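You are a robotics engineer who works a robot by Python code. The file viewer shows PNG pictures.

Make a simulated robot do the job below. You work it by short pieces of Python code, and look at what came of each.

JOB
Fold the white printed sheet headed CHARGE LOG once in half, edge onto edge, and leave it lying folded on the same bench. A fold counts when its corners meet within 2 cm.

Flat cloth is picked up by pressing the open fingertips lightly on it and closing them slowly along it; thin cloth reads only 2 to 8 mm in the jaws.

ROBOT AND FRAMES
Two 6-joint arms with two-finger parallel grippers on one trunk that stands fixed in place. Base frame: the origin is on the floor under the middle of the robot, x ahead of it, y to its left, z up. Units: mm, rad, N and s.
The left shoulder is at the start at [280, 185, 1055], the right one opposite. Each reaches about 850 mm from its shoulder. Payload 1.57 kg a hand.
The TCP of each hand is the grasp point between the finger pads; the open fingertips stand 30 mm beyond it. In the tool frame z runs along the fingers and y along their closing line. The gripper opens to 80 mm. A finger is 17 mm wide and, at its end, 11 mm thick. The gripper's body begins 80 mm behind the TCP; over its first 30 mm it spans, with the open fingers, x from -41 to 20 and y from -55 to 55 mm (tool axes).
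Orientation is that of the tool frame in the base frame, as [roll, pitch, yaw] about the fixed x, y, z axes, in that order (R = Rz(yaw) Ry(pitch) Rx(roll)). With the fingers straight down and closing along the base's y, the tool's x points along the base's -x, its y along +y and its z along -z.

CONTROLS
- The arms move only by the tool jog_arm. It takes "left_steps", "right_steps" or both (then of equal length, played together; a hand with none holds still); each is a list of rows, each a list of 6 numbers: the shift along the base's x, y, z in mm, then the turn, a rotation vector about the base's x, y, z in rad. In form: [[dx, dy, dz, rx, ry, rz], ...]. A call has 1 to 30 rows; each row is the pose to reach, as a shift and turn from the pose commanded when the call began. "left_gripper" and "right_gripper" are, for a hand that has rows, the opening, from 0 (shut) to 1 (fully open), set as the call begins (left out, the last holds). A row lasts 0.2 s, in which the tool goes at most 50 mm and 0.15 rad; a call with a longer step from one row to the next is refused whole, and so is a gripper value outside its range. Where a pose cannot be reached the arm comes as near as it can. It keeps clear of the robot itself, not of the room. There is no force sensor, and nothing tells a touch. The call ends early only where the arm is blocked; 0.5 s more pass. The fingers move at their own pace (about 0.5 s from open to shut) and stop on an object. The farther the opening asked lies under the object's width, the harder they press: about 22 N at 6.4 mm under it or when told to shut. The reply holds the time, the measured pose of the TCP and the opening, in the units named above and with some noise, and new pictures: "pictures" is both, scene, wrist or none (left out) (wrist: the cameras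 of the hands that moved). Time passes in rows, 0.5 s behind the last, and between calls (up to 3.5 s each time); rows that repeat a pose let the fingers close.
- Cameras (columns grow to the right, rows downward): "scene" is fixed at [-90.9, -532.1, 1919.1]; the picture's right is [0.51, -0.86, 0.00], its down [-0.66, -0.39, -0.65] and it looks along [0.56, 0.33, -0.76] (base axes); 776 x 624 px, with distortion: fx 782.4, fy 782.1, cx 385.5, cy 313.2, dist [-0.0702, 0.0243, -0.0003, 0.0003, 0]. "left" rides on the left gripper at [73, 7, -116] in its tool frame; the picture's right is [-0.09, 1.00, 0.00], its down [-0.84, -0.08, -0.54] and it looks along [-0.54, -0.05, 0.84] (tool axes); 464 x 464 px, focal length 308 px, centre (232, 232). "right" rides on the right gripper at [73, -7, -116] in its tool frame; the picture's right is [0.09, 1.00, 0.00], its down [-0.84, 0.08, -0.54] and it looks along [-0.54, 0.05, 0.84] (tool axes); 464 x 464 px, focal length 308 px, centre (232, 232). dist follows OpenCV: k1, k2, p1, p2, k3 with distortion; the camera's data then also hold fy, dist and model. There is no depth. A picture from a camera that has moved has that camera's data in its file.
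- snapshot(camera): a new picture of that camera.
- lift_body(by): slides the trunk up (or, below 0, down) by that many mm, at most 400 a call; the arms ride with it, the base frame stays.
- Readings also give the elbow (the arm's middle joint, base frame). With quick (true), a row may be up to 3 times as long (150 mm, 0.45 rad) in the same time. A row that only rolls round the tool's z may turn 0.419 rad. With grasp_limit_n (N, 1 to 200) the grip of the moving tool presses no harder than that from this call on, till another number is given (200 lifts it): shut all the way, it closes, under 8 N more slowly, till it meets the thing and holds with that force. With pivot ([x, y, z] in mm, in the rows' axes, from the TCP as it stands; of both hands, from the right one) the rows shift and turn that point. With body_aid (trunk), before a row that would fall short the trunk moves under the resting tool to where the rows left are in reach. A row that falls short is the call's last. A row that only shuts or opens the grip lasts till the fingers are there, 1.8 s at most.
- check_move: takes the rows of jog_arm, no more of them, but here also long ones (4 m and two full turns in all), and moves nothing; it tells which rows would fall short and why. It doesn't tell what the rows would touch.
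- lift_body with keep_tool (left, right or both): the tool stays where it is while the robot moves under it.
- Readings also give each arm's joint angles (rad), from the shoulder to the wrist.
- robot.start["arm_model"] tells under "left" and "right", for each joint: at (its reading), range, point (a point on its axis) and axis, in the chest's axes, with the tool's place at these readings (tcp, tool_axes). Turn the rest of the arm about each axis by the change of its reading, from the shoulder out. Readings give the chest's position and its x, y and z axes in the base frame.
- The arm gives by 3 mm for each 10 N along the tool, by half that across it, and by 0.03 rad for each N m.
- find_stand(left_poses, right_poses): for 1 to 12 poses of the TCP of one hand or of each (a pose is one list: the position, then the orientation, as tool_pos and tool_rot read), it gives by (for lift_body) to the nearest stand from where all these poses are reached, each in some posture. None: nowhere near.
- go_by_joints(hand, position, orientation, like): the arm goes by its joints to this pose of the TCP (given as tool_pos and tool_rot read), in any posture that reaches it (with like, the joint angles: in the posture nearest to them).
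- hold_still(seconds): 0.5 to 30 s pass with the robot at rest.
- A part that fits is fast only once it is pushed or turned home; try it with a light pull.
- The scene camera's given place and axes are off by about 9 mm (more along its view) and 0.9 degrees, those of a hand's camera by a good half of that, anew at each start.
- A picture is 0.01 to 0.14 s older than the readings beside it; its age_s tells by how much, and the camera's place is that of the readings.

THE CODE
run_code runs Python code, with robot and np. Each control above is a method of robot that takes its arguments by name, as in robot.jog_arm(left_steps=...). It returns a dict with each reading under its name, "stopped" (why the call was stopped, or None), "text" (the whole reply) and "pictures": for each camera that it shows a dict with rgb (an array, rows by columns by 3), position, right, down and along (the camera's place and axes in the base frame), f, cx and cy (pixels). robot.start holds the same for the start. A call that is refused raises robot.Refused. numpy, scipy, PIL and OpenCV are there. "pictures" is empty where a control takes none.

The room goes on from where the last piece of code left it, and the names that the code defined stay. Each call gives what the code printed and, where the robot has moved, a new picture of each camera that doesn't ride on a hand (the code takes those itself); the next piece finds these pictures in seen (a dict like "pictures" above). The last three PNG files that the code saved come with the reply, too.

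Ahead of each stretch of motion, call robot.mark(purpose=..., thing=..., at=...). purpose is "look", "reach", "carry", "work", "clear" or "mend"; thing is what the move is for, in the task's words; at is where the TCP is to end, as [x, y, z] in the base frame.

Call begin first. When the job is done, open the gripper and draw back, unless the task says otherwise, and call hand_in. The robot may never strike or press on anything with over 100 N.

Request:
begin()

```text
The code runs in /workdir/runs/start0.
time: 0.0
left_tool_pos: [612.6, 63.5, 1115.2]
left_tool_rot: [-3.141, 0.001, 3.141]
left_opening: 79.9
left_joint angles: [-0.349, 0.082, 0.0, 1.745, 0.0, 1.314, 0.349]
left_elbow: [338.8, 164.9, 1380.4]
right_tool_pos: [439.2, -379.1, 1034.8]
right_tool_rot: [-3.141, 0.0, -3.141]
right_opening: 79.8
right_joint angles: [0.885, -0.152, 0.0, 2.283, 0.0, 1.012, -0.885]
right_elbow: [271.1, -173.2, 1385.8]
trunk travel left (down, up): [-650.0, 340.0]
chest position: [279.4, 1.1, 1054.5]
chest axes: [[1.0, 0.0, -0.0001], [0.0, 1.0, 0.0], [0.0001, 0.0, 1.0]]
at 0 s; pictures: scene
```

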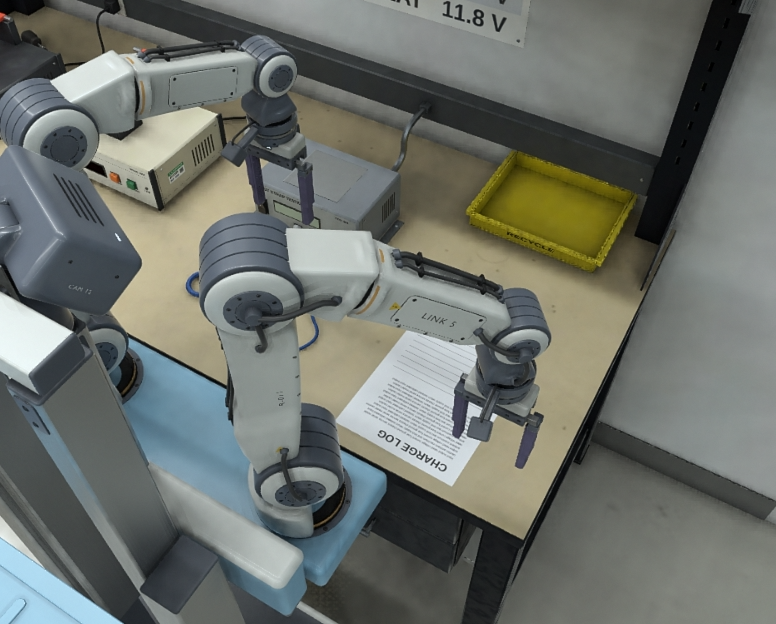

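```python
import numpy as np, cv2, json
from PIL import Image
print(robot.start.keys())
print({k:v for k,v in robot.start.items() if k not in('pictures',)})
P={}
for c in ['scene','left','right']:
    r=robot.snapshot(camera=c)
    p=r['pictures'][c]; P[c]=p
    print(c,{k:v for k,v in p.items() if k!='rgb'})
    im=Image.fromarray(p['rgb']); im=im.resize((im.width*2,im.height*2),Image.LANCZOS); im.save(f'{c}0.png')
```

```text
dict_keys(['stopped', 'text', 'time', 'left_tool_pos', 'left_tool_rot', 'left_opening', 'left_joint angles', 'left_elbow', 'right_tool_pos', 'right_tool_rot', 'right_opening', 'right_joint angles', 'right_elbow', 'trunk travel left (down, up)', 'chest position', 'chest axes', 'pictures', 'arm_model'])
{'stopped': None, 'text': 'time: 0.0\nleft_tool_pos: [612.6, 63.5, 1115.2]\nleft_tool_rot: [-3.141, 0.001, 3.141]\nleft_opening: 79.9\nleft_joint angles: [-0.349, 0.082, 0.0, 1.745, 0.0, 1.314, 0.349]\nleft_elbow: [338.8, 164.9, 1380.4]\nright_tool_pos: [439.2, -379.1, 1034.8]\nright_tool_rot: [-3.141, 0.0, -3.141]\nright_opening: 79.8\nright_joint angles: [0.885, -0.152, 0.0, 2.283, 0.0, 1.012, -0.885]\nright_elbow: [271.1, -173.2, 1385.8]\ntrunk travel left (down, up): [-650.0, 340.0]\nchest position: [279.4, 1.1, 1054.5]\nchest axes: [[1.0, 0.0, -0.0001], [0.0, 1.0, 0.0], [0.0001, 0.0, 1.0]]', 'time': 0.0, 'left_tool_pos': [612.6, 63.5, 1115.2], 'left_tool_rot': [-3.141, 0.001, 3.141], 'left_opening': 79.9, 'left_joint angles': [-0.349, 0.082, 0.0, 1.745, 0.0, 1.314, 0.349], 'left_elbow': [338.8, 164.9, 1380.4], 'right_tool_pos': [439.2, -379.1, 1034.8], 'right_tool_rot': [-3.141, 0.0, -3.141], 'right_opening': 79.8, 'right_joint angles': [0.885, -0.152, 0.0, 2.283, 0.0, 1.012, -0.885], 'right_elbow': [271.1, -173.2, 1385.8], 'trunk travel left (down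, up)': [-650.0, 340.0], 'chest position': [279.4, 1.1, 1054.5], 'chest axes': [[1.0, 0.0, -0.0001], [0.0, 1.0, 0.0], [0.0001, 0.0, 1.0]], 'arm_model': {'left': {'at': [-0.34959, 0.08203, 0.0, 1.74533, 0.00017, 1.31371, 0.34889], 'range': [[-1.95477, 1.95477], [-0.31416, 2.70526], [0.0, 0.0], [0.03491, 2.56563], [-2.86234, 2.86234], [-2.00713, 2.00713], [-3.00197, 3.00197]], 'point': [[-0.1, 185.0, -99.9], [-0.1, 185.0, 0.1], [7.5, 182.3, 98.4], [58.4, 163.7, 324.7], [151.6, 129.7, 335.4], [331.7, 64.1, 285.1], [331.8, 64.0, 215.1]], 'axis': [[-0.0001, 0.0, 1.0], [0.3425, 0.9395, 0.0], [0.0, 0.0, 0.0], [0.3425, 0.9395, 0.0], [-0.9088, 0.3313, 0.2537], [0.3424, 0.9395, -0.0002], [-0.0004, 0.0004, 1.0]], 'slides': [False, False, False, False, False, False, False], 'tcp': [331.8, 64.0, 60.1], 'tool_axes': [[-1.0, 0.0006, -0.0004], [0.0006, 1.0, -0.0004], [0.0004, -0.0004, -1.0]]}, 'right': {'at': [0.88488, -0.15254, 0.0, 2.28219, 0.0, 1.01212, -0.88488], 'range': [[-1.95477, 1.95477], [-0.31416, 2.70526], [0.0, 0.0], [0.03491, 2.56563], [-2.86234, 2.86234], [-2.00713, 2.00713], [-3.00197, 3.00197]], 'point': [[-0.1, -185.0, -99.9], [-0.1, -185.0, 0.1], [-9.6, -173.4, 97.6], [-9.5, -173.4, 330.3], [52.5, -249.2, 311.0], [158.9, -379.2, 205.9], [158.9, -379.2, 135.9]], 'axis': [[0.0001, 0.0, -1.0], [0.7739, 0.6333, 0.0], [0.0, 0.0, 0.0], [0.7739, 0.6333, 0.0], [0.537, -0.6562, -0.5302], [0.7739, 0.6334, 0.0], [-0.0001, 0.0001, -1.0]], 'slides': [False, False, False, False, False, False, False], 'tcp': [158.9, -379.2, -19.1], 'tool_axes': [[-1.0, 0.0, 0.0001], [0.0, 1.0, 0.0001], [-0.0001, 0.0001, -1.0]]}}}
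scene {'position': array([ -90.9, -532.1, 1919.1]), 'right': array([ 0.505 , -0.8631,  0.    ]), 'down': array([-0.6587, -0.3854, -0.6462]), 'along': array([ 0.5578,  0.3263, -0.7632]), 'f': 782.4, 'cx': 385.5, 'cy': 313.2, 'fy': 782.1, 'dist': array([-0.0702,  0.0243, -0.0003,  0.0003,  0.    ]), 'model': 'radial', 'age_s': 0.045}
left {'position': array([ 538.4,   71.2, 1231.3]), 'right': array([ 0.0941,  0.9956, -0.0014]), 'down': array([ 0.8362, -0.0783,  0.5429]), 'along': array([ 0.5403, -0.0523, -0.8398]), 'f': 307.9, 'cx': 232.0, 'cy': 232.0, 'age_s': 0.038}
right {'position': array([ 366.5, -385.1, 1151.5]), 'right': array([-9.230e-02,  9.957e-01,  4.000e-04]), 'down': array([0.837 , 0.0774, 0.5416]), 'along': array([ 0.5393,  0.0504, -0.8406]), 'f': 307.9, 'cx': 232.0, 'cy': 232.0, 'age_s': 0.047}
at 0 s; pictures: scene0.png, left0.png, right0.png
```

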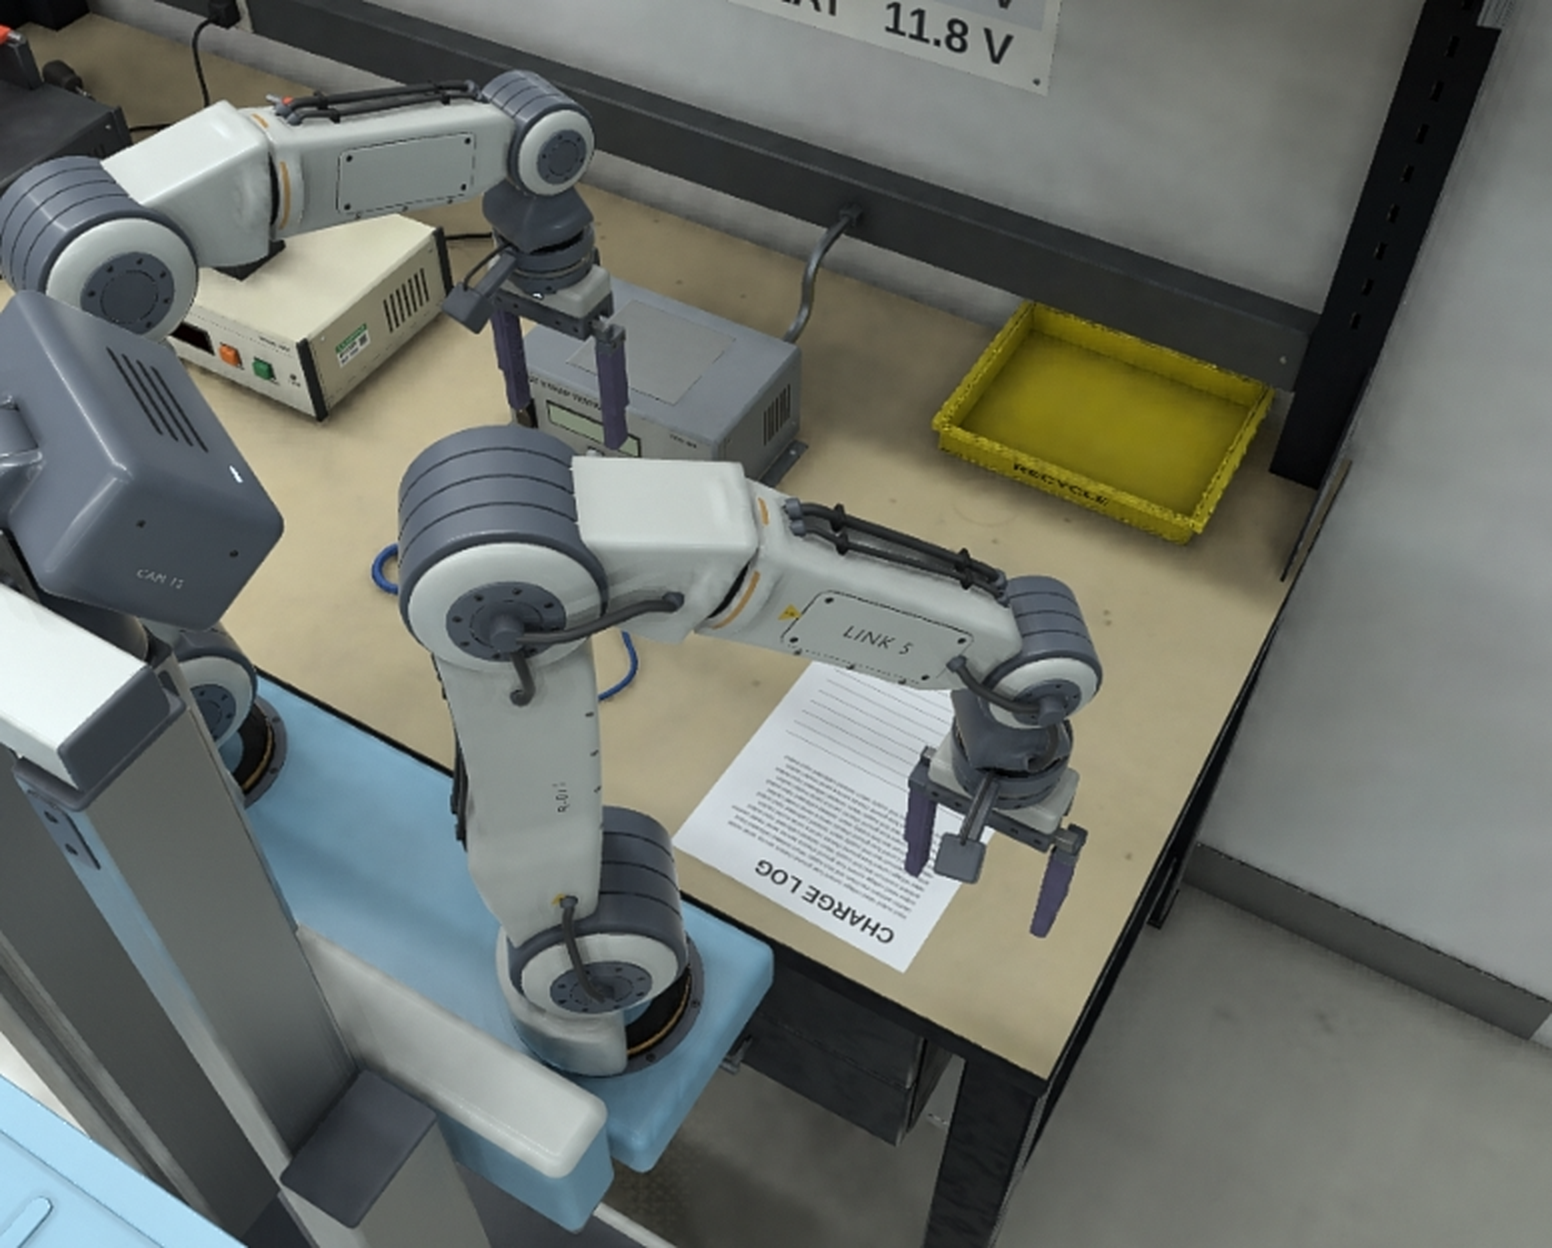

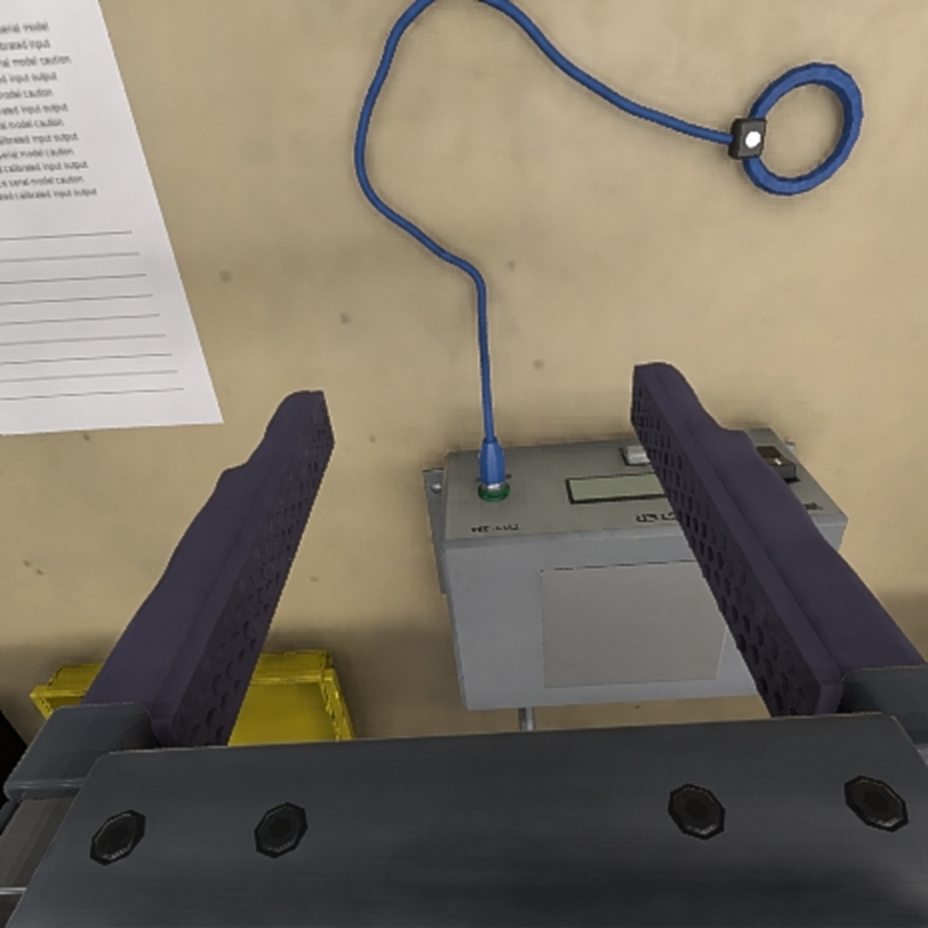

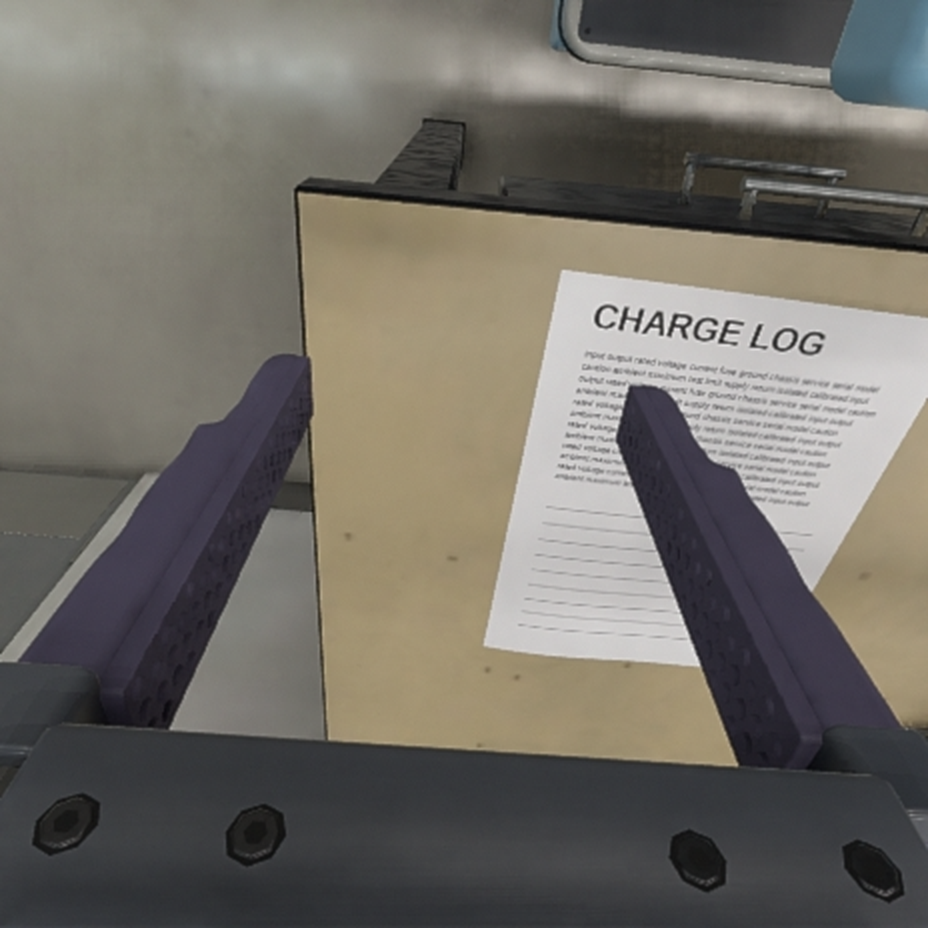

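```python
def ray(p,u,v):
    if 'dist' in p:
        K=np.array([[p['f'],0,p['cx']],[0,p.get('fy',p['f']),p['cy']],[0,0,1]])
        x,y=cv2.undistortPoints(np.array([[[u,v]]],float),K,np.array(p['dist'],float))[0,0]
    else:
        x=(u-p['cx'])/p['f']; y=(v-p['cy'])/p['f']
    d=x*p['right']+y*p['down']+p['along']
    return np.array(p['position'],float),d/np.linalg.norm(d)
def onz(p,u,v,z):
    o,d=ray(p,u,v); return o+d*(z-o[2])/d[2]
def proj(p,X):
    X=np.array(X,float)-p['position']
    c=np.array([X@p['right'],X@p['down'],X@p['along']])
    x,y=c[0]/c[2],c[1]/c[2]
    if 'dist' in p:
        k1,k2,p1,p2,k3=p['dist']; r2=x*x+y*y; s=1+k1*r2+k2*r2*r2+k3*r2**3
        x,y=x*s+2*p1*x*y+p2*(r2+2*x*x), y*s+p1*(r2+2*y*y)+2*p2*x*y
    return np.array([p['f']*x+p['cx'],p.get('fy',p['f'])*y+p['cy']])
def tri(rs):
    A=np.zeros((3,3));b=np.zeros(3)
    for o,d in rs:
        M=np.eye(3)-np.outer(d,d);A+=M;b+=M@o
    X=np.linalg.solve(A,b)
    return X,[np.linalg.norm(np.cross(X-o,d)) for o,d in rs]
def h(u,v): return (u+.5)/2-.5,(v+.5)/2-.5
S,L,R=P['scene'],P['left'],P['right']
print('near right corner',tri([ray(S,*h(905,971)),ray(R,*h(562,269))]))
print('bench corner',tri([ray(S,*h(1046,1076)),ray(R,*h(299,193))]))
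print('spot',tri([ray(S,*h(1128,856)),ray(R,*h(348,537))]))
for z in (780,800,820,840,860):
    print(z,'NL',onz(S,*h(673,843),z).round(0),'NR',onz(S,*h(905,971),z).round(0),'NR',onz(R,*h(562,269),z).round(0),'FR',onz(R,*h(484,647),z).round(0),'FL',onz(L,*h(222,422),z).round(0))
def crop(p,box,s,name):
    im=Image.fromarray(p['rgb']).crop(box); im=im.resize((im.width*s,im.height*s),Image.BICUBIC); im.save(name)
crop(S,(320,310,560,560),5,'a.png')
crop(R,(220,80,464,350),4,'b.png')
```

```text
near right corner (array([ 440.11365832, -335.04240475,  863.43000147]), [np.float64(2.111062260486908), np.float64(2.1110622604867926)])
bench corner (array([ 424.76532188, -459.60973453,  840.70128099]), [np.float64(2.8840100465812344), np.float64(2.884010046581229)])
spot (array([ 647.53789855, -440.09778973,  818.8830612 ]), [np.float64(0.4246633783412435), np.float64(0.42466337834130397)])
780 NL [490. -95. 780.] NR [ 482. -322.  780.] NR [ 462. -318.  780.] FR [ 795. -328.  780.] FL [ 768. -155.  780.]
800 NL [ 480. -102.  800.] NR [ 472. -325.  800.] NR [ 456. -321.  800.] FR [ 772. -331.  800.] FL [ 758. -145.  800.]
820 NL [ 470. -110.  820.] NR [ 462. -329.  820.] NR [ 451. -325.  820.] FR [ 749. -334.  820.] FL [ 747. -135.  820.]
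840 NL [ 459. -118.  840.] NR [ 452. -333.  840.] NR [ 446. -329.  840.] FR [ 726. -337.  840.] FL [ 737. -125.  840.]
860 NL [ 449. -125.  860.] NR [ 442. -337.  860.] NR [ 441. -332.  860.] FR [ 703. -340.  860.] FL [ 727. -115.  860.]
at 0 s; pictures: a.png, b.png
```

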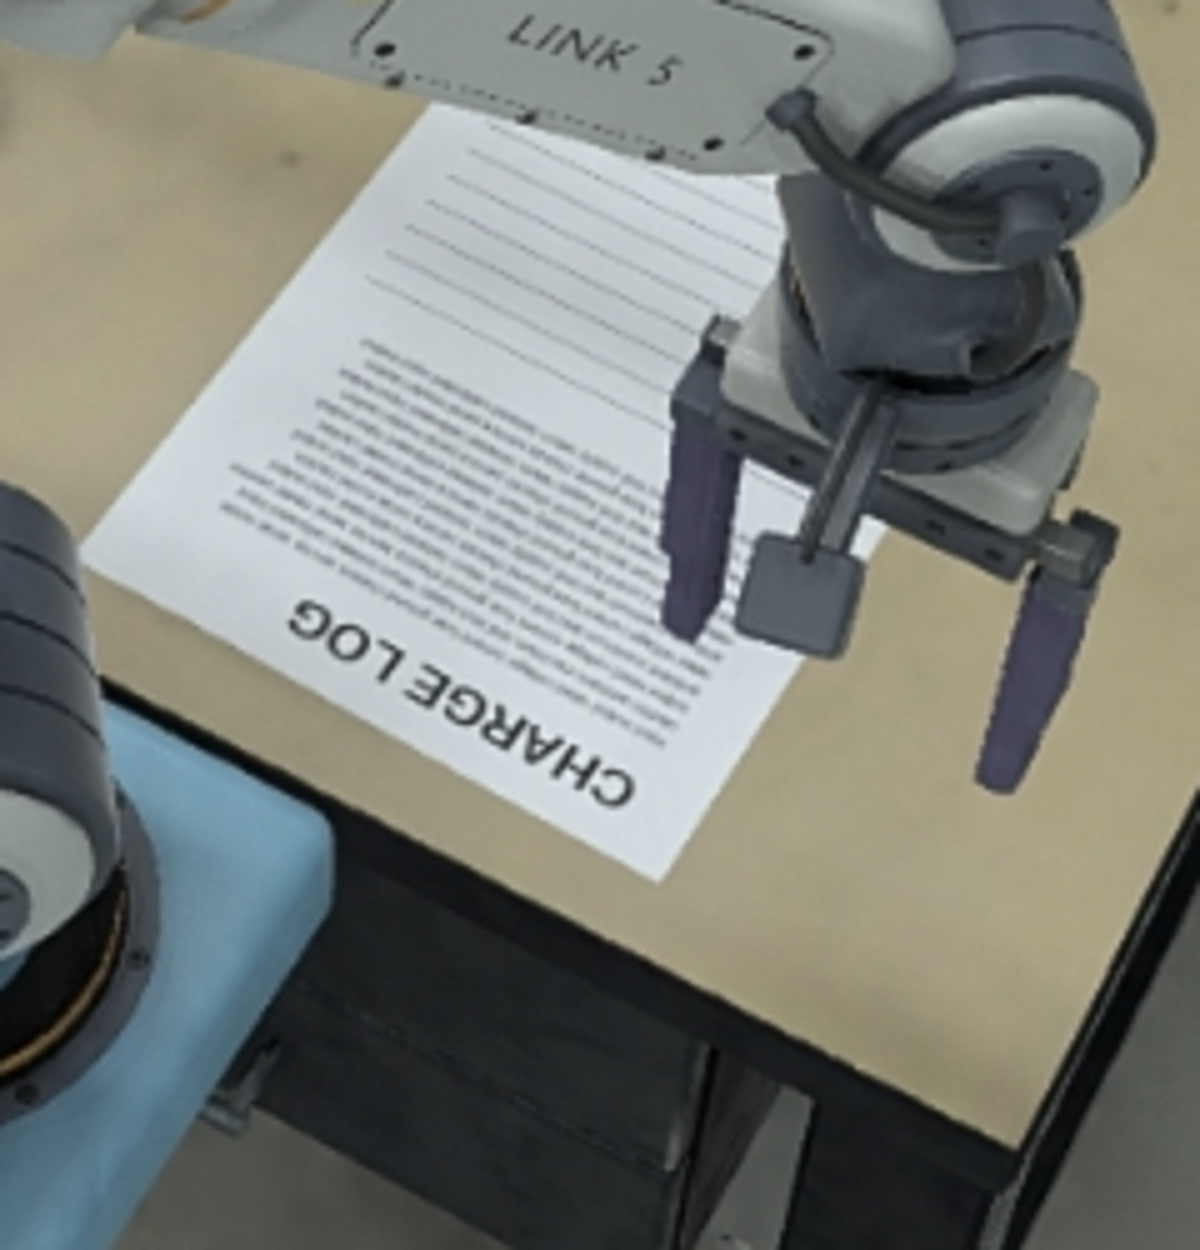

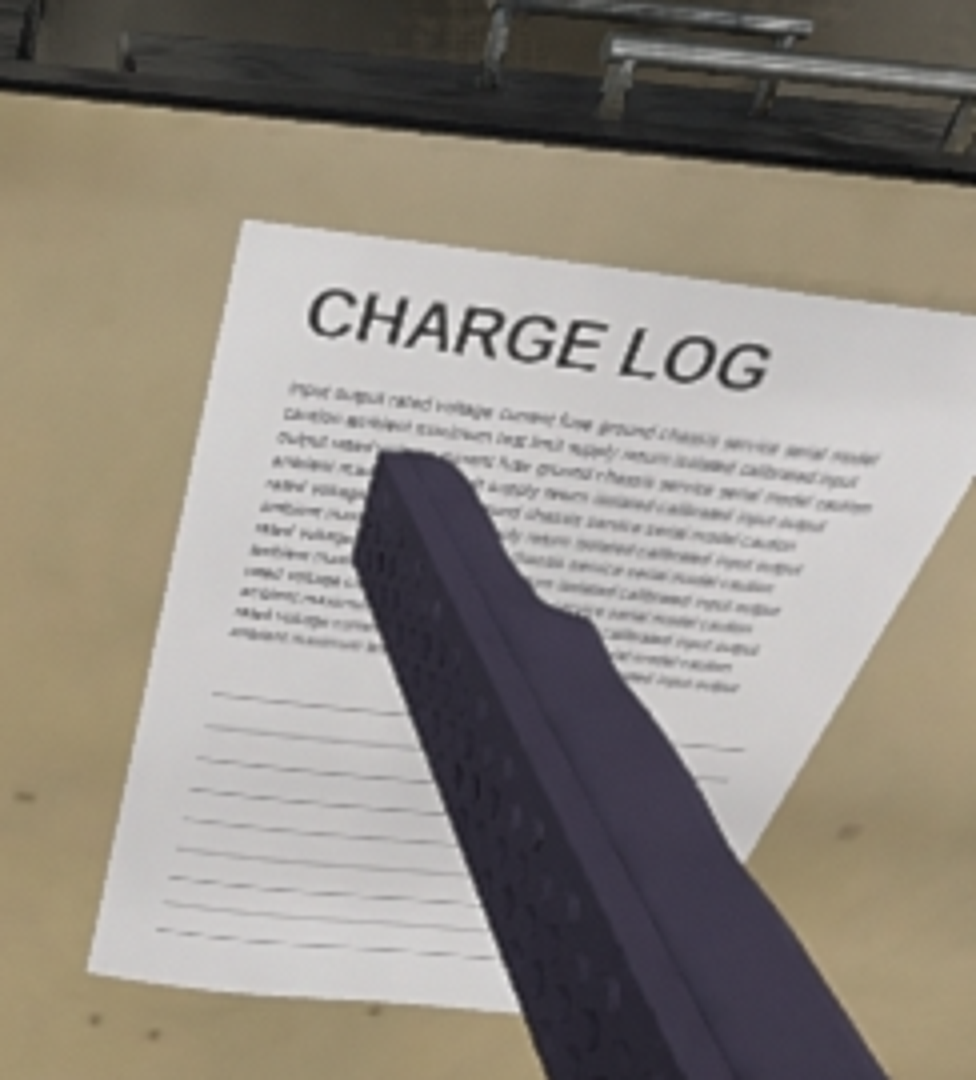

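```python
def avg(c,n=8):
    ps=[robot.snapshot(camera=c)['pictures'][c] for i in range(n)]
    p=dict(ps[0]); p['rgb']=np.mean([q['rgb'].astype(float) for q in ps],0).round().astype(np.uint8)
    for k in('position','right','down','along'):
        p[k]=np.mean([q[k] for q in ps],0)
    print(c,'pos sd',np.std([q['position'] for q in ps],0).round(2),'along sd',np.std([q['along'] for q in ps],0).round(4))
    return p
S,L,R=avg('scene'),avg('left'),avg('right')
def projN(p,X):
    X=X-p['position']; c=np.stack([X@p['right'],X@p['down'],X@p['along']],-1)
    x,y=c[...,0]/c[...,2],c[...,1]/c[...,2]
    if 'dist' in p:
        k1,k2,p1,p2,k3=p['dist']; r2=x*x+y*y; s=1+k1*r2+k2*r2*r2+k3*r2**3
        x,y=x*s+2*p1*x*y+p2*(r2+2*x*x), y*s+p1*(r2+2*y*y)+2*p2*x*y
    return p['f']*x+p['cx'],p.get('fy',p['f'])*y+p['cy']
def ortho(p,z,x0=380,x1=820,y0=-500,y1=-60,s=2,grid=True):
    xs=np.arange(x1,x0,-1/s); ys=np.arange(y1,y0,-1/s)
    X,Y=np.meshgrid(xs,ys,indexing='ij')
    u,v=projN(p,np.stack([X,Y,np.full_like(X,z)],-1))
    im=cv2.remap(p['rgb'],u.astype(np.float32),v.astype(np.float32),cv2.INTER_CUBIC)
    if grid:
        for x in range(int(np.ceil(x0/50)*50),int(x1),50):
            r=int((x1-x)*s); cv2.line(im,(0,r),(12,r),(255,0,0),1); cv2.putText(im,str(x),(14,r+4),0,.4,(255,0,0))
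            for y in range(int(np.ceil(y0/50)*50),int(y1),50):
                cv2.drawMarker(im,(int((y1-y)*s),r),(255,0,0),cv2.MARKER_CROSS,5)
        for y in range(int(np.ceil(y0/50)*50),int(y1),50):
            c=int((y1-y)*s); cv2.putText(im,str(y),(c-18,12),0,.4,(255,0,0))
    return im
for n,p in (('S',S),('L',L),('R',R)):
    Image.fromarray(ortho(p,830)).save(f'o{n}.png')
```

```text
scene pos sd [0. 0. 0.] along sd [0. 0. 0.]
left pos sd [0. 0. 0.] along sd [0. 0. 0.]
right pos sd [0. 0. 0.] along sd [0. 0. 0.]
at 0 s; pictures: oS.png, oL.png, oR.png
```

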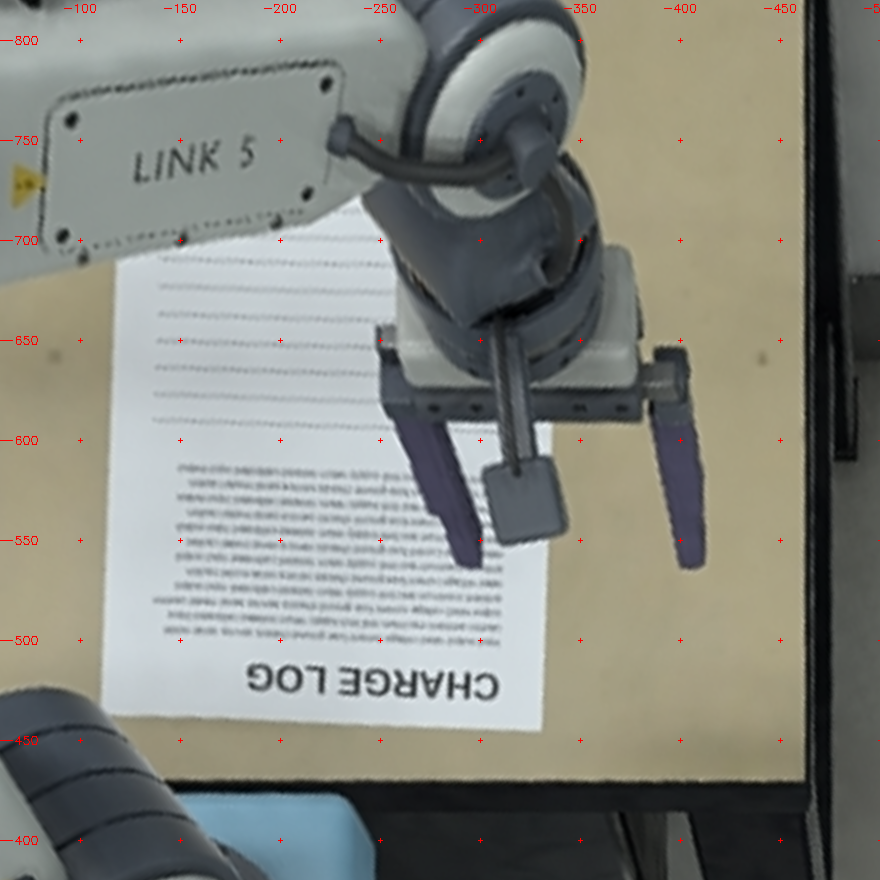

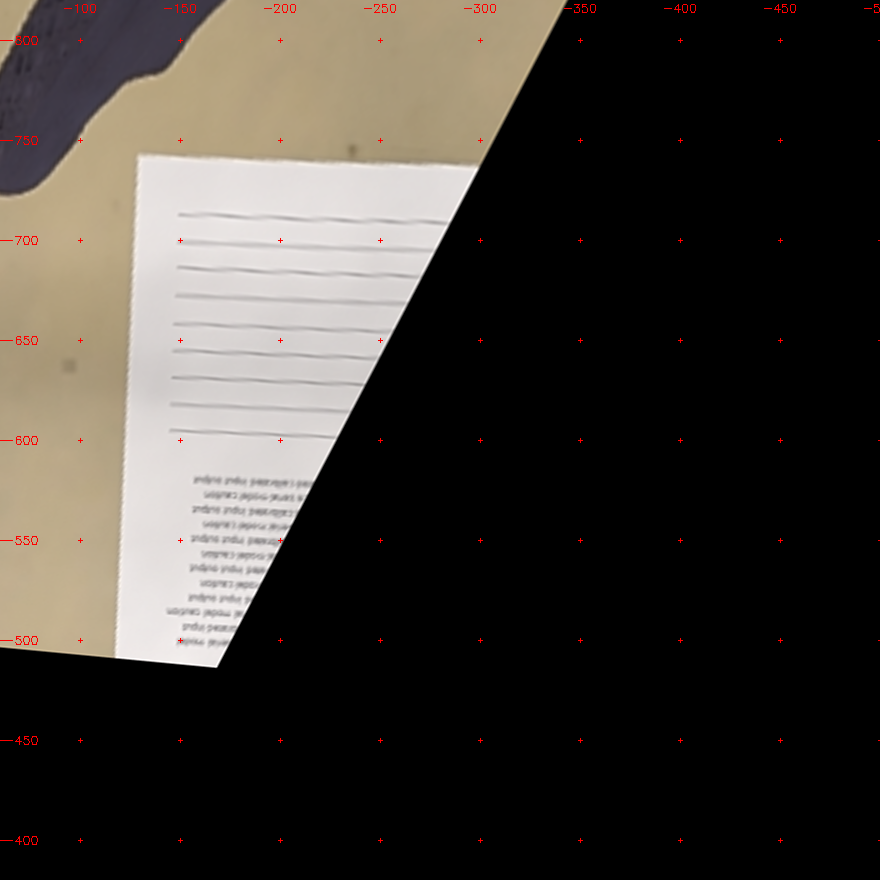

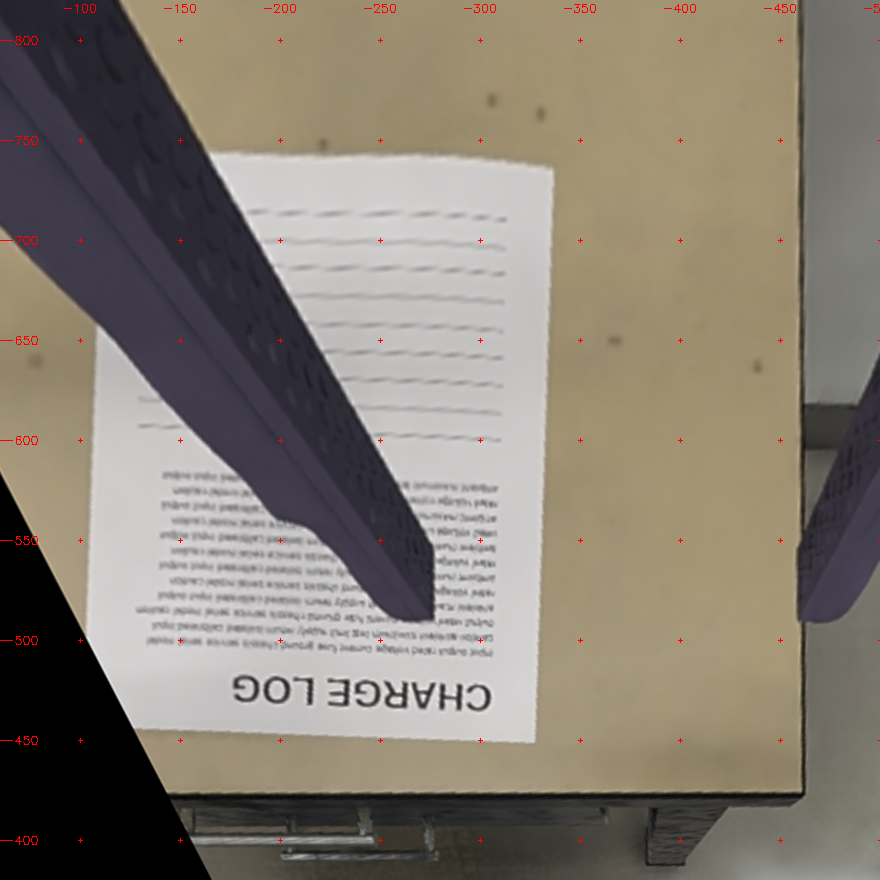

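```python
from scipy.spatial.transform import Rotation as Rot
from scipy.optimize import least_squares
def o2px(p,c,r,z=830): return proj(p,[820-r/2,-60-c/2,z])
obs={'S':dict(NR=(541,731),NL=(101,714),BC=(804,782),A=(55,356),B=(762,358),l1=(153,420),l7=(160,259)),
     'R':dict(NR=(535,743),FR=(553,169),BC=(800,793),A=(36,361),B=(757,367),C=(323,145),l1=(138,426)),
     'L':dict(FL=(138,155),A=(69,366),C=(352,150),l1=(170,430),l7=(178,267))}
cams={'S':S,'R':R,'L':L}
names=sorted({k for o in obs.values() for k in o})
def adj(p,d):
    q=dict(p); B=np.stack([p['right'],p['down'],p['along']],1)
    B2=B@Rot.from_rotvec(d[3:]).as_matrix()
    q['position']=p['position']+B@d[:3]; q['right'],q['down'],q['along']=B2.T
    return q
def res(x,size):
    z=x[0]; D={k:x[1+6*i:7+6*i] for i,k in enumerate('SRL')}; pts={n:np.r_[x[19+2*i:21+2*i],z] for i,n in enumerate(names)}
    r=[]
    for k in 'SRL':
        q=adj(cams[k],D[k]); f=1 if k=='S' else .55
        r+=list(D[k][:3]/(6*f))+list(D[k][3:]/(0.01*f))
        for n,(c,rr) in obs[k].items(): r+=list((proj(q,pts[n])-o2px(cams[k],c,rr))/.6)
    a=pts['NL']-pts['NR']; b=pts['FR']-pts['NR']
    r+=list((pts['FL']-pts['NL']-b)[:2]/1.)+[a@b/216/1.]
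    if size: r+=[(np.linalg.norm(a)-size[0])/.5,(np.linalg.norm(b)-size[1])/.5]
    return np.array(r)
x0=np.r_[840,np.zeros(18),np.concatenate([[ (820-o[n][1]/2,-60-o[n][0]/2) for o in obs.values() if n in o][0] for n in names])]
for size in (None,(210,297),(215.9,279.4)):
    s=least_squares(res,x0,args=(size,)); x=s.x
    pts={n:x[19+2*i:21+2*i].round(1) for i,n in enumerate(names)}
    print(size,'cost',round(s.cost,1),'z',x[0].round(1),'sd',np.sqrt(np.linalg.inv(s.jac.T@s.jac)[0,0]).round(1),{k:pts[k] for k in('NR','NL','FR','FL','BC')},np.linalg.norm(pts['NL']-pts['NR']),np.linalg.norm(pts['FR']-pts['NR']))
DC={k:x[1+6*i:7+6*i] for i,k in enumerate('SRL')}; print(DC)
AM=robot.start['arm_model']; CH=np.array(robot.start['chest position'])
JI=[0,1,3,4,5,6]
def fk(hand,q,lift=0,full=False):
    m=AM[hand]; Rr=np.eye(3); t=np.zeros(3); pts=[]
    for j in range(7):
        p=np.array(m['point'][j]); pts.append(Rr@p+t)
        if j==2: continue
        Rj=Rot.from_rotvec(np.array(m['axis'][j])*(q[j]-m['at'][j])).as_matrix()
        t=t+Rr@(p-Rj@p); Rr=Rr@Rj
    o=CH+[0,0,lift]
    X=Rr@np.array(m['tcp'])+t+o; T=Rr@np.array(m['tool_axes']).T
    return (X,T,np.array(pts)+o) if full else (X,T)
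def ik(hand,X,T,q0,lift=0):
    rg=np.array(AM[hand]['range'])[JI]
    def f(v):
        q=np.zeros(7); q[JI]=v; x,t=fk(hand,q,lift)
        return np.r_[x-X,200*Rot.from_matrix(t@T.T).as_rotvec()]
    s=least_squares(f,np.clip(np.array(q0)[JI],rg[:,0]+1e-4,rg[:,1]-1e-4),bounds=(rg[:,0],rg[:,1]),max_nfev=60)
    q=np.zeros(7); q[JI]=s.x
    return q,np.linalg.norm(s.fun),np.min(np.minimum(s.x-rg[:,0],rg[:,1]-s.x))
print(fk('right',robot.start['right_joint angles']))
Sa=adj(S,DC['S'])
for hand in('left','right'):
    X=np.array(robot.start[hand+'_tool_pos'])
    print(hand,[ (proj(Sa,X+[0,s*45,-30])*2).round(0) for s in(1,-1)],[ (proj(S,X+[0,s*45,-30])*2).round(0) for s in(1,-1)])
print('plate corner',onz(Sa,*h(772,958),950), onz(Sa,*h(650,1130),950))
```

```text
None cost 2.1 z 837.8 sd 4.0 {'NR': array([ 448. , -331.6]), 'NL': array([ 455.9, -113.4]), 'FR': array([ 728.6, -341.4]), 'FL': array([ 736.6, -123.4]), 'BC': array([ 423.2, -461.5])} 218.34296416417914 280.7710811319428
(210, 297) cost 72.9 z 831.3 sd 3.1 {'NR': array([ 452.4, -335.1]), 'NL': array([ 457. , -123.5]), 'FR': array([ 748. , -342.1]), 'FL': array([ 750.4, -128.5]), 'BC': array([ 428.8, -468. ])} 211.6499940940231 295.68287065706056
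(215.9, 279.4) cost 3.0 z 840.5 sd 3.1 {'NR': array([ 447.6, -331. ]), 'NL': array([ 455.2, -115. ]), 'FR': array([ 726.8, -340.5]), 'FL': array([ 734.5, -124.3]), 'BC': array([ 423.1, -460.3])} 216.13366234809422 279.3615757401149
{'S': array([-2.26744508e-01,  1.09723930e+00,  5.44873099e+00, -6.94972935e-04,
       -1.33949501e-03, -1.07950857e-03]), 'R': array([-4.88602345e-01,  1.67083201e+00, -7.48012306e-01, -2.29421354e-04,
       -5.27146019e-03, -2.15327208e-03]), 'L': array([-2.34345374e-01, -1.45424006e+00, -8.66561818e-01,  1.15417278e-03,
       -1.35705496e-03,  6.31664215e-04])}
(array([ 438.10787245, -377.91271866, 1035.04930848]), array([[-9.99999619e-01,  4.48618308e-07, -8.78820502e-04],
       [-4.65913713e-07,  9.99999452e-01,  1.05201414e-03],
       [ 8.78820493e-04,  1.05201415e-03, -9.99999070e-01]]))
left [array([524., 407.]), array([618., 446.])] [array([522., 410.]), array([616., 450.])]
right [array([917., 869.]), array([1039.,  928.])] [array([914., 870.]), array([1035.,  929.])]
plate corner [ 357.6385336  -268.47457648  950.        ] [ 212.11776768 -263.5844197   950.        ]
at 0 s; pictures: none, as the robot has not moved
```

```python
ZB=840.
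def Rv(v): return Rot.from_rotvec(v).as_matrix()
yaw=np.radians(-1.95); e1=np.array([np.cos(yaw),np.sin(yaw),0]); e2=np.array([-np.sin(yaw),np.cos(yaw),0]); ez=np.array([0,0,1.])
def gripR(phi,alpha,tau,e1=e1,e2=e2):
    z=np.cos(phi)*e1+np.sin(phi)*e2; x=-np.sin(phi)*e1+np.cos(phi)*e2
    F=np.stack([x,np.cross(z,x),z],1)
    return Rv(e2*alpha)@F@Rv([tau,0,0])
d=np.radians
def foldpath(NR,b,phi,t0,t1,a=26,n=9):
    out=[]
    for t in np.linspace(0,1,n):
        al=np.pi*t; r=55-33*t*t; ut=np.interp(t,[0,.25,.5,1],[150,160,170,174]); l=ut-r*al-a
        u=ut-r*np.sin(al)-l*np.cos(al); w=r*(1-np.cos(al))+l*np.sin(al)
        tau=t0*max(0,1-t/.3)**2-t1*max(0,(t-.5)/.5)**2
        T=gripR(phi,al,tau); tip=NR+e1*u+e2*b+ez*w
        out.append((tip-30*T[:,2],T))
    tip=NR+e1*(279.4-a)+e2*b+ez*10; out.append((tip-30*T[:,2],T))
    return out
print(gripR(d(40),0,d(20))[:,2],gripR(d(40),np.pi,-d(35))[:,2])
q0=np.array(robot.start['right_joint angles'])
for dy in (0,-30):
 for phi in (30,40,50,60):
  for lift in (100,170,240):
    NR=np.array([375.6,-331+dy,ZB]); path=foldpath(NR,60,d(phi),d(20),d(35))
    q=np.array([1.7,1,0,2,-1,1,0.]); best=None
    for s4 in (-1,1):
      for s6 in (-1.5,1.5):
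        q=np.array([1.7,1,0,2,s4,1,s6]); E=[];M=[];Q=[]
        for X,T in path:
            q,e,m=ik('right',X,T,q,lift); E.append(e);M.append(m);Q.append(q)
        if best is None or max(E)<best[0]: best=(max(E),min(M),Q[0].round(2),Q[-1].round(2))
    print(dy,phi,lift,round(best[0],1),round(best[1],2),best[2],best[3])
```

```text
[ 0.73998274  0.57917852 -0.34202014] [-0.6092267   0.54758826 -0.57357644]
0 30 100 15.1 0.0 [ 1.95  1.32  0.    2.31  0.89  0.86 -1.97] [0.37 1.42 0.   0.9  0.15 1.77 1.71]
0 30 170 4.2 0.0 [ 1.95  1.54  0.    2.11  0.9   0.86 -1.98] [0.37 1.66 0.   0.63 0.16 1.81 1.71]
0 30 240 12.0 0.0 [ 1.95  1.74  0.    1.86  0.87  0.89 -1.94] [0.37 1.94 0.   0.23 0.16 1.88 1.73]
0 40 100 0.0 0.07 [ 1.84  1.3   0.    2.25  0.79  0.91 -1.87] [0.43 1.39 0.   0.98 0.24 1.71 1.78]
0 40 170 0.0 0.12 [ 1.84  1.51  0.    2.05  0.8   0.9  -1.88] [0.43 1.61 0.   0.74 0.25 1.72 1.78]
0 40 240 6.6 0.12 [ 1.84  1.72  0.    1.8   0.78  0.93 -1.85] [0.44 1.95 0.   0.23 0.26 1.87 1.83]
0 50 100 0.0 0.21 [ 1.7   1.28  0.    2.18  0.7   0.97 -1.78] [0.5  1.35 0.   1.08 0.33 1.63 1.84]
0 50 170 0.0 0.25 [ 1.7   1.49  0.    1.98  0.7   0.96 -1.8 ] [0.5  1.56 0.   0.87 0.33 1.63 1.83]
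0 50 240 0.0 0.23 [ 1.7   1.7   0.    1.74  0.69  0.98 -1.77] [0.5  1.89 0.   0.37 0.34 1.78 1.89]
0 60 100 0.0 0.35 [ 1.58  1.27  0.    2.11  0.61  1.03 -1.71] [0.56 1.3  0.   1.19 0.42 1.54 1.88]
0 60 170 0.0 0.38 [ 1.58  1.48  0.    1.91  0.62  1.01 -1.73] [0.56 1.5  0.   1.01 0.42 1.52 1.87]
0 60 240 0.0 0.38 [ 1.58  1.69  0.    1.67  0.61  1.03 -1.71] [0.56 1.76 0.   0.68 0.42 1.59 1.9 ]
-30 30 100 0.0 0.02 [ 1.93  1.3   0.    2.24  0.87  0.94 -1.89] [0.42 1.47 0.   0.78 0.12 1.84 1.68]
-30 30 170 0.0 0.02 [ 1.93  1.51  0.    2.04  0.88  0.93 -1.9 ] [0.42 1.77 0.   0.37 0.12 1.95 1.7 ]
-30 30 240 19.3 0.02 [ 1.93  1.72  0.    1.8   0.86  0.96 -1.87] [0.42 1.93 0.   0.23 0.12 1.87 1.69]
-30 40 100 0.0 0.15 [ 1.81  1.28  0.    2.16  0.77  1.   -1.79] [0.48 1.44 0.   0.86 0.21 1.79 1.76]
-30 40 170 0.0 0.15 [ 1.81  1.49  0.    1.97  0.78  0.98 -1.8 ] [0.48 1.69 0.   0.55 0.21 1.84 1.77]
-30 40 240 14.8 0.07 [ 1.81  1.7   0.    1.73  0.76  1.01 -1.78] [0.48 1.94 0.   0.23 0.22 1.86 1.79]
-30 50 100 0.0 0.26 [ 1.69  1.27  0.    2.09  0.67  1.05 -1.71] [0.54 1.4  0.   0.96 0.3  1.71 1.83]
-30 50 170 0.0 0.26 [ 1.69  1.48  0.    1.89  0.68  1.04 -1.72] [0.54 1.62 0.   0.71 0.3  1.73 1.83]
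-30 50 240 8.0 0.16 [ 1.69  1.69  0.    1.65  0.67  1.06 -1.7 ] [0.55 1.95 0.   0.23 0.31 1.85 1.88]
-30 60 100 0.0 0.37 [ 1.58  1.26  0.    2.01  0.58  1.11 -1.65] [0.6  1.35 0.   1.08 0.39 1.62 1.88]
-30 60 170 0.0 0.38 [ 1.58  1.48  0.    1.82  0.59  1.09 -1.66] [0.6  1.56 0.   0.87 0.39 1.61 1.88]
-30 60 240 0.0 0.25 [ 1.58  1.69  0.    1.58  0.58  1.12 -1.64] [0.6  1.9  0.   0.37 0.39 1.76 1.94]
at 0 s; pictures: none, as the robot has not moved
```

```python
def eul(T): return list(Rot.from_matrix(T).as_euler('xyz'))
def pose(X,T): return [float(v) for v in list(X)+eul(T)]
NR0=np.array([447.6,-331,ZB]); NR1=NR0+[-72,0,0]
path=foldpath(NR1,60,d(40),d(20),d(35),a=30)
def leftR(tilt):
    z=-np.sin(tilt)*e2-np.cos(tilt)*ez; x=-np.cos(tilt)*e2+np.sin(tilt)*ez
    return np.stack([x,np.cross(z,x),z],1)
TL=leftR(d(40))
def leftTCP(c,T): return c+8.5*T[:,0]-30*T[:,2]
cL=NR0+233*e1+201*e2
DOWN=np.diag([-1.,1,-1])
lp=[pose(leftTCP(cL,TL),TL),pose(leftTCP(cL+[-72,0,0],TL),TL),pose([512,-135,870],DOWN),pose([510,-320,870],DOWN)]
rp=[pose(path[0][0]-50*path[0][1][:,2],path[0][1])]+[pose(X,T) for X,T in path]
print(robot.find_stand(right_poses=rp)['text'])
print(robot.find_stand(left_poses=lp)['text'])
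print(robot.find_stand(left_poses=lp,right_poses=rp)['text'])
for p in lp:
    q,e,m=ik('left',np.array(p[:3]),Rot.from_euler('xyz',p[3:]).as_matrix(),robot.start['left_joint angles'],150); print(np.round(p,2),q.round(2),round(e,1),round(m,2))
for p in rp: print(np.round(p,2))
r=robot.snapshot(camera='left'); print(r['text'])
```

```text
by: 0.0
by: 0.0
by: 0.0
[ 6.8774e+02 -1.2528e+02  8.6845e+02 -3.1400e+00 -7.0000e-01 -1.6000e+00] [-0.38  1.16  0.    1.64  1.49  0.65  0.54] 0.0 0.92
[ 6.1574e+02 -1.2528e+02  8.6845e+02 -3.1400e+00 -7.0000e-01 -1.6000e+00] [-0.45  1.09  0.    1.92  1.84  0.65  0.19] 0.0 0.64
[ 512.   -135.    870.      3.14    0.      3.14] [-0.94  0.95  0.    1.93  0.    0.26  0.94] 0.0 0.63
[ 510.   -320.    870.      3.14    0.      3.14] [-1.14  1.25  0.    1.09  0.    0.8   1.14] 0.0 0.81
[ 348.43 -318.39  867.36    1.92    0.      2.23]
[ 385.42 -289.43  850.26    1.92    0.      2.23]
[ 3.9569e+02 -2.9081e+02  8.9581e+02  2.0000e+00 -2.5000e-01  2.2000e+00]
[ 4.2096e+02 -2.9180e+02  9.3448e+02  2.2300e+00 -4.7000e-01  2.0700e+00]
[ 4.5766e+02 -2.9305e+02  9.6223e+02  2.6500e+00 -6.4000e-01  1.8500e+00]
[ 5.0016e+02 -2.9450e+02  9.7630e+02  3.1400e+00 -7.0000e-01  1.5400e+00]
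[ 5.3904e+02 -2.9581e+02  9.7376e+02 -2.6800e+00 -6.4000e-01  1.2300e+00]
[ 5.7565e+02 -2.9685e+02  9.6119e+02 -2.3800e+00 -4.7000e-01  1.0000e+00]
[ 6.1123e+02 -2.9715e+02  9.3827e+02 -2.2200e+00 -2.5000e-01  8.8000e-01]
[ 6.4466e+02 -2.9593e+02  9.0121e+02 -2.1800e+00  0.0000e+00  8.4000e-01]
[ 6.4517e+02 -2.9595e+02  8.6721e+02 -2.1800e+00  0.0000e+00  8.4000e-01]
taken
at 0 s; pictures: scene
```

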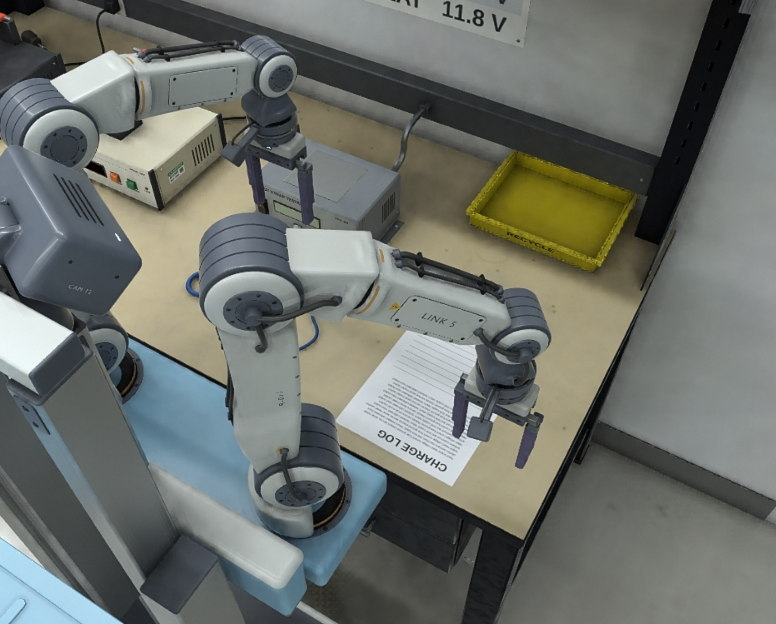

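```python
from scipy.spatial.transform import Slerp
CMD={k:(np.array(robot.start[k+'_tool_pos'],float),Rot.from_euler('xyz',robot.start[k+'_tool_rot']).as_matrix()) for k in('left','right')}
def rows_of(hand,poses):
    X0,T0=CMD[hand]
    return [[float(v) for v in np.r_[X-X0,Rot.from_matrix(T@T0.T).as_rotvec()]] for X,T in poses]
pre=(path[0][0]-50*path[0][1][:,2],path[0][1])
print(robot.check_move(right_steps=rows_of('right',[pre]+path))['text'])
for X,T in [pre]+path[:5]:
    print('cam',(X+T@[73,-7,-116]).round(0))
print(robot.check_move(left_steps=rows_of('left',[(leftTCP(cL,TL),TL),(leftTCP(cL+[-72,0,0],TL),TL),(np.array([520,-135,950.]),DOWN),(np.array([512,-135,870.]),DOWN),(np.array([510,-320,870.]),DOWN)]))['text'])
```

```text
every row is in reach
cam [ 216. -330.  900.]
cam [ 253. -301.  883.]
cam [ 272. -305.  954.]
cam [ 320. -307. 1026.]
cam [ 399. -310. 1085.]
cam [ 493. -313. 1112.]
every row is in reach
at 0 s; pictures: scene
```

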